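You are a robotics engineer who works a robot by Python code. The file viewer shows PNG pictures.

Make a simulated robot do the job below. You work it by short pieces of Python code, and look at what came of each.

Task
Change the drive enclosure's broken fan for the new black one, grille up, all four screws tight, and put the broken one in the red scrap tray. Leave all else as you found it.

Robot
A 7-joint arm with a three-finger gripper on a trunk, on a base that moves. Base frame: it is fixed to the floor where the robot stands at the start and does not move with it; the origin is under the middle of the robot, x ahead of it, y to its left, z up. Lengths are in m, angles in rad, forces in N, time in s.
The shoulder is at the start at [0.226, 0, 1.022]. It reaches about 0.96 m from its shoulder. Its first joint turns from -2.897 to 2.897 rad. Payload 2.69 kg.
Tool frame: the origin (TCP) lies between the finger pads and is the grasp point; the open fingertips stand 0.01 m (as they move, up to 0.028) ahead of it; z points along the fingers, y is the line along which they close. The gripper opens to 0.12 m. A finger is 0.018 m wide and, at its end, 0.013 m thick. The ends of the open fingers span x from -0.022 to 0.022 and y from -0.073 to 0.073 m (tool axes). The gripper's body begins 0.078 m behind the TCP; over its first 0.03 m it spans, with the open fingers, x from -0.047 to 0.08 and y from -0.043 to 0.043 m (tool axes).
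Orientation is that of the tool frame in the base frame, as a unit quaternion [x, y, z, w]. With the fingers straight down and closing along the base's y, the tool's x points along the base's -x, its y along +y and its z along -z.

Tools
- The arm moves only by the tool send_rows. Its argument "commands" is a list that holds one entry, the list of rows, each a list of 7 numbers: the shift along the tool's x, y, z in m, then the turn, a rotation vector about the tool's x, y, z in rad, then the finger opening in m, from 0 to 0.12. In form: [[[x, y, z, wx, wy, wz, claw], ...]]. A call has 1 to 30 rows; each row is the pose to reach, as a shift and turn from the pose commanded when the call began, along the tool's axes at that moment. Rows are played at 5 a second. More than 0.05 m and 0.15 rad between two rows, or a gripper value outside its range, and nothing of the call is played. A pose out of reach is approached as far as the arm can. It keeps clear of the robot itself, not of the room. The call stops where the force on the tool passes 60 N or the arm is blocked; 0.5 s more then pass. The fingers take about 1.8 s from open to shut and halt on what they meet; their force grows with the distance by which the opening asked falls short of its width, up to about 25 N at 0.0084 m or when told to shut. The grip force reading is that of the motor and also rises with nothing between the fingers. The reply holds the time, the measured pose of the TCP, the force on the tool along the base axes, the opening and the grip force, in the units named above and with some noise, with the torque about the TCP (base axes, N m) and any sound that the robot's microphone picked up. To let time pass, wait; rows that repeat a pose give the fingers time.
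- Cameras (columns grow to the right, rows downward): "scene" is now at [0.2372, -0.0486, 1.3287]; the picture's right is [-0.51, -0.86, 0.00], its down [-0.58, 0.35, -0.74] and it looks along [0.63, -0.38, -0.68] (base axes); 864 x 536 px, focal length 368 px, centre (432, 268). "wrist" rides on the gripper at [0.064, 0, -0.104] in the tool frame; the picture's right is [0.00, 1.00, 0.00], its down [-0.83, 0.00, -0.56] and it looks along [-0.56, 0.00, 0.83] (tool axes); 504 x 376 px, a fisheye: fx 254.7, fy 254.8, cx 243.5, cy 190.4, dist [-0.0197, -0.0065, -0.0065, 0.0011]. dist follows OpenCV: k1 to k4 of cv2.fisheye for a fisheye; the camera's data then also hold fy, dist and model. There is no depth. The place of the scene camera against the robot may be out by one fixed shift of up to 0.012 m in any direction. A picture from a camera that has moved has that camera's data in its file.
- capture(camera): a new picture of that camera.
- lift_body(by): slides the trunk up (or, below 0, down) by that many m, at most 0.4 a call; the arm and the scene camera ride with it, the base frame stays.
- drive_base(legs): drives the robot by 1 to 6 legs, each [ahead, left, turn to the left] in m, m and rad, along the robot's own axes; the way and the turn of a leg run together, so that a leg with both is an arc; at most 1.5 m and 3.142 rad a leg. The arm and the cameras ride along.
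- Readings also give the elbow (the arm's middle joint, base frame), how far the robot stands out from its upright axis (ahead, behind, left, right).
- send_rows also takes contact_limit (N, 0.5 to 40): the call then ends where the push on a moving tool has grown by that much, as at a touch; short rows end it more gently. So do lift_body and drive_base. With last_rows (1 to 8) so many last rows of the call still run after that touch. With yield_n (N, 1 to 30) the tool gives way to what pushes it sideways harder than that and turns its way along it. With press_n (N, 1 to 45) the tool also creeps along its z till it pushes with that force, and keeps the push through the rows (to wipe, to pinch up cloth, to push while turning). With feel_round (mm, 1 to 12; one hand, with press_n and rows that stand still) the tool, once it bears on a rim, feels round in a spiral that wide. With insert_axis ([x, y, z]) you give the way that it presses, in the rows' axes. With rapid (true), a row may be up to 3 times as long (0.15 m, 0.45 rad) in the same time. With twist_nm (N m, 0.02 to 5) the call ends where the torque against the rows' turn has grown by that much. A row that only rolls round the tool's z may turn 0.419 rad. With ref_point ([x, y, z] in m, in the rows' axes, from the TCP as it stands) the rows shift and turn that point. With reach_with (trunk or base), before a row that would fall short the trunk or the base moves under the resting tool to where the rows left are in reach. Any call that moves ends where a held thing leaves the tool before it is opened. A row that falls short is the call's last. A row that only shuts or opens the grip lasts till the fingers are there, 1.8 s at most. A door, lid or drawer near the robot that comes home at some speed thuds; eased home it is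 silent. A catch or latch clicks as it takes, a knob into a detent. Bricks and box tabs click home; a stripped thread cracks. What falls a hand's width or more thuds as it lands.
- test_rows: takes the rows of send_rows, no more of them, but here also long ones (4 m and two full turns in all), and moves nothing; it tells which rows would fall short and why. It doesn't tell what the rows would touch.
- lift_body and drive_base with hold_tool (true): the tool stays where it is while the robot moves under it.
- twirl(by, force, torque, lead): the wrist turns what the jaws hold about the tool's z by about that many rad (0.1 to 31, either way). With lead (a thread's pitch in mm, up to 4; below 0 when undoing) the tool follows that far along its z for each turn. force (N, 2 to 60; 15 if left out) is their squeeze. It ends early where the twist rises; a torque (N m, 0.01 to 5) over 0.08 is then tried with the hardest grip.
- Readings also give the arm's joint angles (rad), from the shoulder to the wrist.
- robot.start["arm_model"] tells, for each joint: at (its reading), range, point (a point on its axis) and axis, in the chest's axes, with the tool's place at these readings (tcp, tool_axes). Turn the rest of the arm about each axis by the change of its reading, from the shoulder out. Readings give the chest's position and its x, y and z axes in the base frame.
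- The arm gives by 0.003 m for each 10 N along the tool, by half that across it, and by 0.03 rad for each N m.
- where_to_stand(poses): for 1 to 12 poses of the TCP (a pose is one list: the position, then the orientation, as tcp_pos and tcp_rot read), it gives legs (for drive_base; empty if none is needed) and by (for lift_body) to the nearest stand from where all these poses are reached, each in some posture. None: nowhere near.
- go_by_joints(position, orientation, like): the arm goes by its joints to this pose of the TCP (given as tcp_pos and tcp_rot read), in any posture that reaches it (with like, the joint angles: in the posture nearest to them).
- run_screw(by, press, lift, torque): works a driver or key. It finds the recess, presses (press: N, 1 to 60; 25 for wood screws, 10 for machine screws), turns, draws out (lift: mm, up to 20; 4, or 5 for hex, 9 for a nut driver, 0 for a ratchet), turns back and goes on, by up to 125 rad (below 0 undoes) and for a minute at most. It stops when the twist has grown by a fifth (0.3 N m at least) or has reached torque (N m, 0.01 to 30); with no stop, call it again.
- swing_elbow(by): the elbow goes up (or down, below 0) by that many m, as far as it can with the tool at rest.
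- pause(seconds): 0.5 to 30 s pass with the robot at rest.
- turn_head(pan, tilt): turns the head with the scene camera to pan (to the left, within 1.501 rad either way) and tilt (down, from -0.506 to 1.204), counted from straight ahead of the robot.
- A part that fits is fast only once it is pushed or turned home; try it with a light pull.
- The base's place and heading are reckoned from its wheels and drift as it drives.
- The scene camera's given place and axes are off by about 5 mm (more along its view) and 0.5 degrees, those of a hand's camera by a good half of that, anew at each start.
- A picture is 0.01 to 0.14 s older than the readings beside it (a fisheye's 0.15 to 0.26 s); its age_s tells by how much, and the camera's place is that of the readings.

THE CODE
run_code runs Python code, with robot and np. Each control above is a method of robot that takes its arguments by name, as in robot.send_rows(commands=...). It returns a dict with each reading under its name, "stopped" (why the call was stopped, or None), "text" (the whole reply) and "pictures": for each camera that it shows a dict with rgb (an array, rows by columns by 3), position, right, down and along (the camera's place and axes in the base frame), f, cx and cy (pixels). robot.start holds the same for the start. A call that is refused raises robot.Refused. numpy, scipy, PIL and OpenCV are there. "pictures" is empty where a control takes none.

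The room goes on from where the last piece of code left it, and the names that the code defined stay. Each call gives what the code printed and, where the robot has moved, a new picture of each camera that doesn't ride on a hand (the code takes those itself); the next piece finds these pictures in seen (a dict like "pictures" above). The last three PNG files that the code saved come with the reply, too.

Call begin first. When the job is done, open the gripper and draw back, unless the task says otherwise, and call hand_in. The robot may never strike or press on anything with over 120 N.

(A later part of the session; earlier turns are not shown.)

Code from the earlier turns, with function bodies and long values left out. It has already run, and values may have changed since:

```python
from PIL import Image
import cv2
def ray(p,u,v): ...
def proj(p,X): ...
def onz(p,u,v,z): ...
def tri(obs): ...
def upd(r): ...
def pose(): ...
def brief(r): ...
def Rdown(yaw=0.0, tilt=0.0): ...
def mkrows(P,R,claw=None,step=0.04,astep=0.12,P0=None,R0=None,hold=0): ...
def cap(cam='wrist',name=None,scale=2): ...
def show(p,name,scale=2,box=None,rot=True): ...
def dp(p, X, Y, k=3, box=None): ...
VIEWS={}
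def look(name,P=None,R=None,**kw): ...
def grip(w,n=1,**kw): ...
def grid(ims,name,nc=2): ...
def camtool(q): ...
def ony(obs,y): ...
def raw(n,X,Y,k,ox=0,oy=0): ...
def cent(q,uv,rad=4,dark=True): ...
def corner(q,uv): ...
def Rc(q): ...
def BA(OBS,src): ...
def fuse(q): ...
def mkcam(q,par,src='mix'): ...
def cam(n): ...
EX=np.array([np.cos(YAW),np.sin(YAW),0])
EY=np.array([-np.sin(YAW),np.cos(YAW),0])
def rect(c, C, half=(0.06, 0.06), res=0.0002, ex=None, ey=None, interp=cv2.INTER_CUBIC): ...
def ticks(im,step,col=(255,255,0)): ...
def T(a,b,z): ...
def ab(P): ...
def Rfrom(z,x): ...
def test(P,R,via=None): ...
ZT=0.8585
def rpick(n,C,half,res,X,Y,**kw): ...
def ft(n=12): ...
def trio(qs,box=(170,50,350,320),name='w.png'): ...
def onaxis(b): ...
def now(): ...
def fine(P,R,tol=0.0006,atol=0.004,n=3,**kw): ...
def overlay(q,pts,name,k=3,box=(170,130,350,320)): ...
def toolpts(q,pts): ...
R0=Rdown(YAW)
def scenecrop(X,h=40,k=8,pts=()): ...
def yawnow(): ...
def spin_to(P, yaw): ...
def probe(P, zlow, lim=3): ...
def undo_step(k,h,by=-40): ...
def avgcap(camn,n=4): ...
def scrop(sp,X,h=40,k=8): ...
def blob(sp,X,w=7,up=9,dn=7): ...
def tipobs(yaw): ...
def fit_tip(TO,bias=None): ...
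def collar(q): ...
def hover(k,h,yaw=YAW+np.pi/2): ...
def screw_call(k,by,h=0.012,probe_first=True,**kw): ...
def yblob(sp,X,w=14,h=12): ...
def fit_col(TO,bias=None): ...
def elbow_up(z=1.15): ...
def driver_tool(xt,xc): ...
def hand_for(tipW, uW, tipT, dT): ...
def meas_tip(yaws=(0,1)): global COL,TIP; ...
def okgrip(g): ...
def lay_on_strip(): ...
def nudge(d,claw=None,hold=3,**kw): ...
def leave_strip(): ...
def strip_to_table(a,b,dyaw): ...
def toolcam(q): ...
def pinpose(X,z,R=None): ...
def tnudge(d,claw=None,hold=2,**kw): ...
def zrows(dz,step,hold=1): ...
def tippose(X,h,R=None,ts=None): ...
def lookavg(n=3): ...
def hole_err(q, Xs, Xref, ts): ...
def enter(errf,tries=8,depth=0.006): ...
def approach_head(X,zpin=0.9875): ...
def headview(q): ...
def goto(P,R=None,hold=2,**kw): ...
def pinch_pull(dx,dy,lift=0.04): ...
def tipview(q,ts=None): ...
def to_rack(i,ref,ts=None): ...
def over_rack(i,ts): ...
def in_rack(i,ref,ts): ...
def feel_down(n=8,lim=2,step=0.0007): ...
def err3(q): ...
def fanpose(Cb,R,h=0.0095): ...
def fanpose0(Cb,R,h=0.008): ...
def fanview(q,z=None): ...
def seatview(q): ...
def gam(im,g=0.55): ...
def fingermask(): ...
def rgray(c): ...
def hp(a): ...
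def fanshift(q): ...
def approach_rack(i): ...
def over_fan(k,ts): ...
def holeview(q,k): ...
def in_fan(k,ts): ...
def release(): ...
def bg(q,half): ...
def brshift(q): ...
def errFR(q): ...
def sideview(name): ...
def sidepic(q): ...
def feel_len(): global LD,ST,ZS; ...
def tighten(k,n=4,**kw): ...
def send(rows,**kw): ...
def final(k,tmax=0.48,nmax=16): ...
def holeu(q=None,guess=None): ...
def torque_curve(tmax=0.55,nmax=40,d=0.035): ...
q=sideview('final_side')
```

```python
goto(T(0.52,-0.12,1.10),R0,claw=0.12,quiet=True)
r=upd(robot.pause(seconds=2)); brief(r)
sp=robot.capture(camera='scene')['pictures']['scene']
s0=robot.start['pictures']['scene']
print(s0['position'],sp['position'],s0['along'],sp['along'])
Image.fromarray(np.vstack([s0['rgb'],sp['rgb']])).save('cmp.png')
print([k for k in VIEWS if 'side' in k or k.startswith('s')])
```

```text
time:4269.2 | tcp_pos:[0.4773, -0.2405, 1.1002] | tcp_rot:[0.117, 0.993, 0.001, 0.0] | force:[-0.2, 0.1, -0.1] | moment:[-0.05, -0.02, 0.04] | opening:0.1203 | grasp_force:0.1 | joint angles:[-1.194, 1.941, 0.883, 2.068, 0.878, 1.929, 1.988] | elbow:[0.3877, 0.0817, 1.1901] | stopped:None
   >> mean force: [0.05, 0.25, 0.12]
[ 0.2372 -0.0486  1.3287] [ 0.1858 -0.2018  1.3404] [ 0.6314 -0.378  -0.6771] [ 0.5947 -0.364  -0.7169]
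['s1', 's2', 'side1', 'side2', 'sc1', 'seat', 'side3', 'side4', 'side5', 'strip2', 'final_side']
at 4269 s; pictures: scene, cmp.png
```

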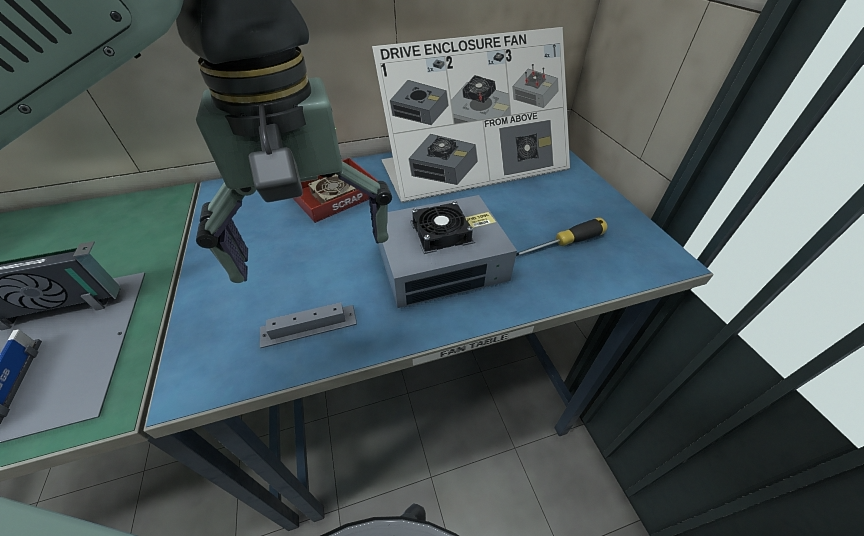

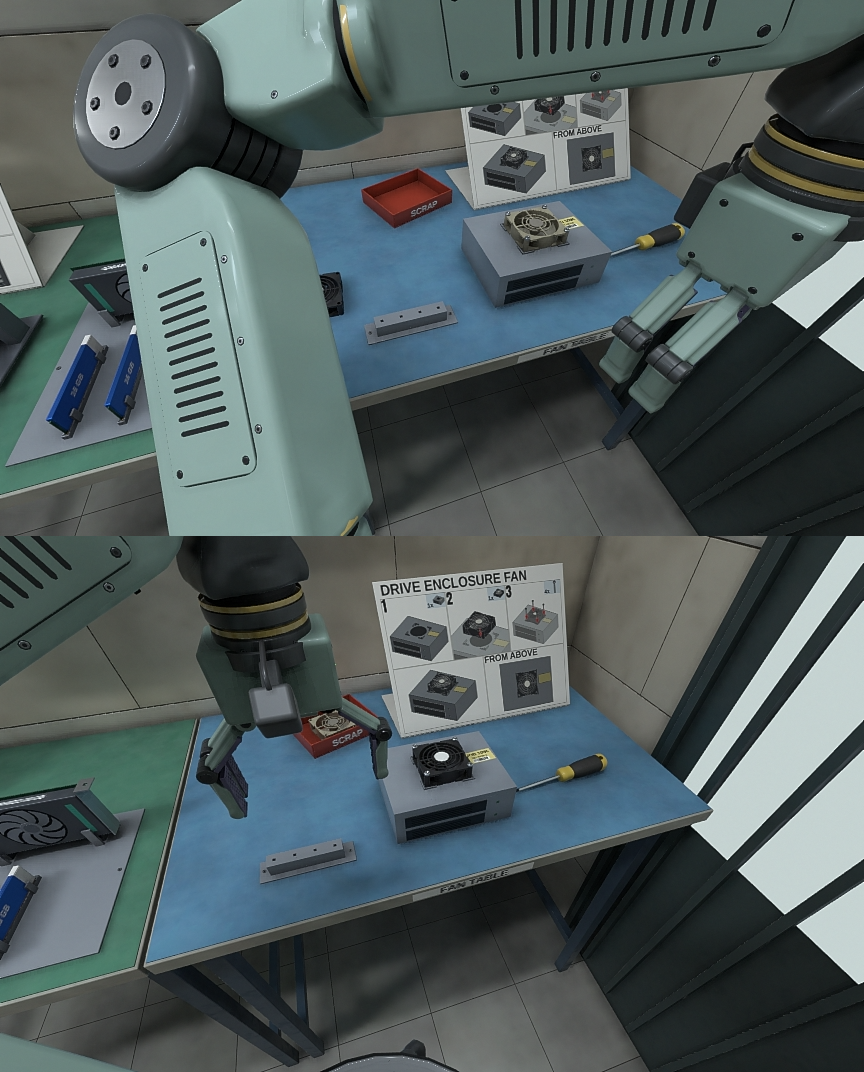

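```python
goto(T(0.47,-0.05,1.12),R0,claw=0.12,quiet=True)
r=upd(robot.pause(seconds=1)); brief(r)
sp=robot.capture(camera='scene')['pictures']['scene']
def srect(s,z=ZT,res=0.001):
    a=np.arange(1.05,0.45,-res); b=np.arange(0.2,-0.8,-res)
    A,B=np.meshgrid(a,b,indexing='ij')
    X=T(0,0,z)+A[...,None]*EX+B[...,None]*EY
    d=X-np.array(s['position'])
    zc=d@np.array(s['along'])
    u=s['cx']+s['f']*(d@np.array(s['right']))/zc; v=s['cy']+s['f']*(d@np.array(s['down']))/zc
    return ticks(Image.fromarray(cv2.remap(s['rgb'],u.astype(np.float32),v.astype(np.float32),cv2.INTER_CUBIC)),50)
Image.fromarray(np.vstack([np.array(srect(s0)),np.array(srect(sp))])).save('cmp.png')
```

```text
time:4271.4 | tcp_pos:[0.4435, -0.1613, 1.1187] | tcp_rot:[0.121, 0.993, 0.002, -0.002] | force:[0.7, -0.5, -0.8] | moment:[0.06, 0.01, 0.01] | opening:0.1203 | grasp_force:0.0 | joint angles:[-1.487, 1.943, 0.764, 2.112, 0.775, 1.976, 2.18] | elbow:[0.3025, 0.129, 1.1939] | stopped:None
   >> mean force: [-0.13, 0.24, -0.22]
at 4271 s; pictures: scene, cmp.png
```

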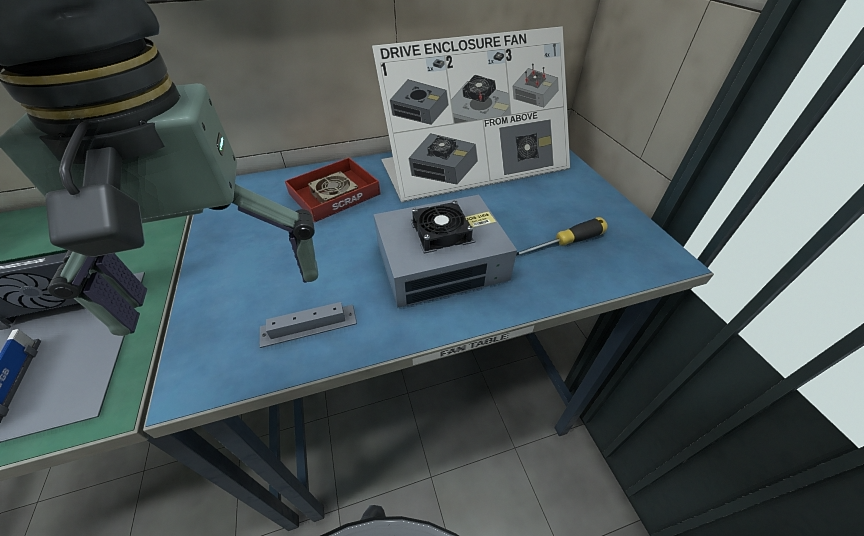

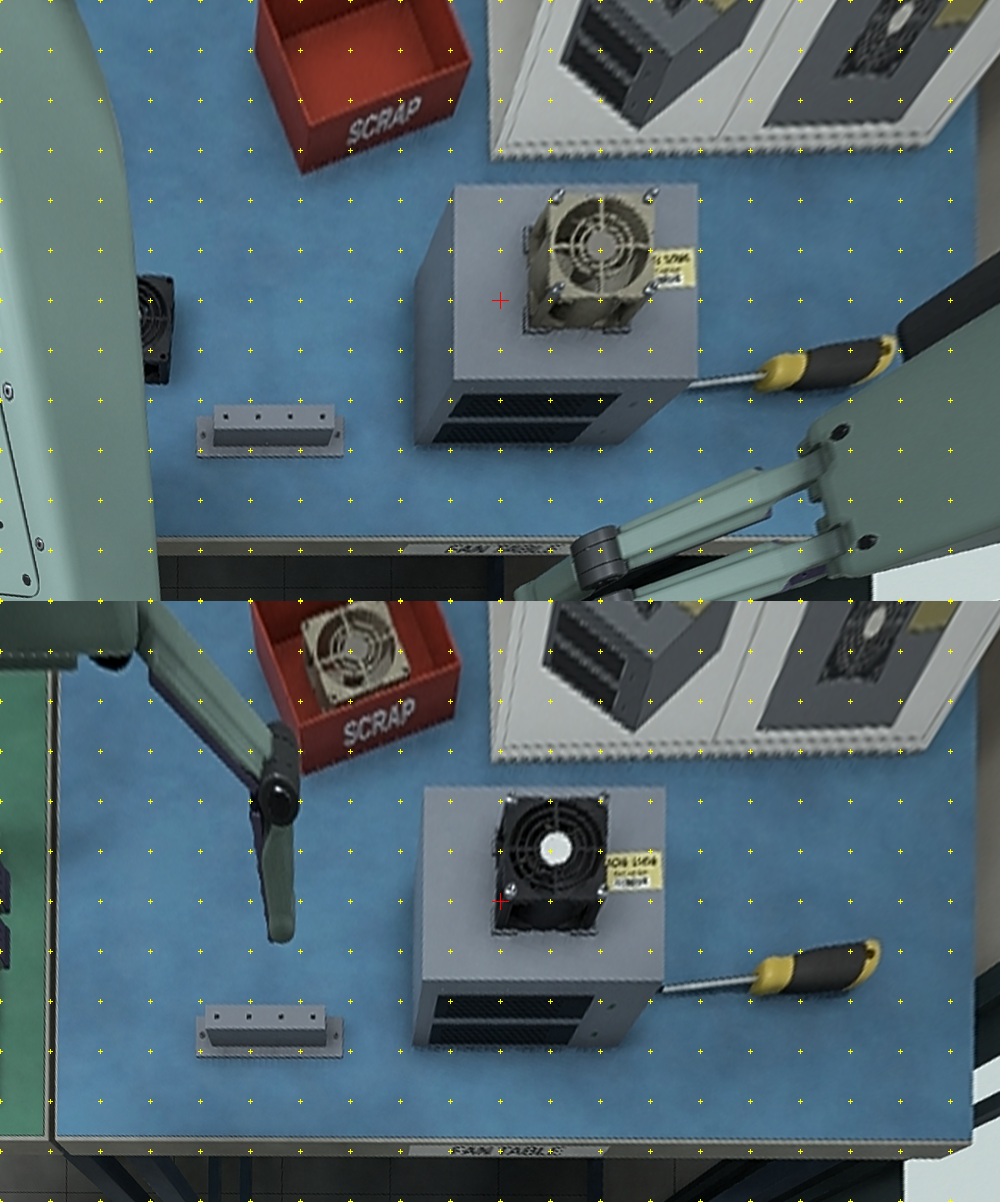

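Request:
hand_in()

```text
Handed in.
```

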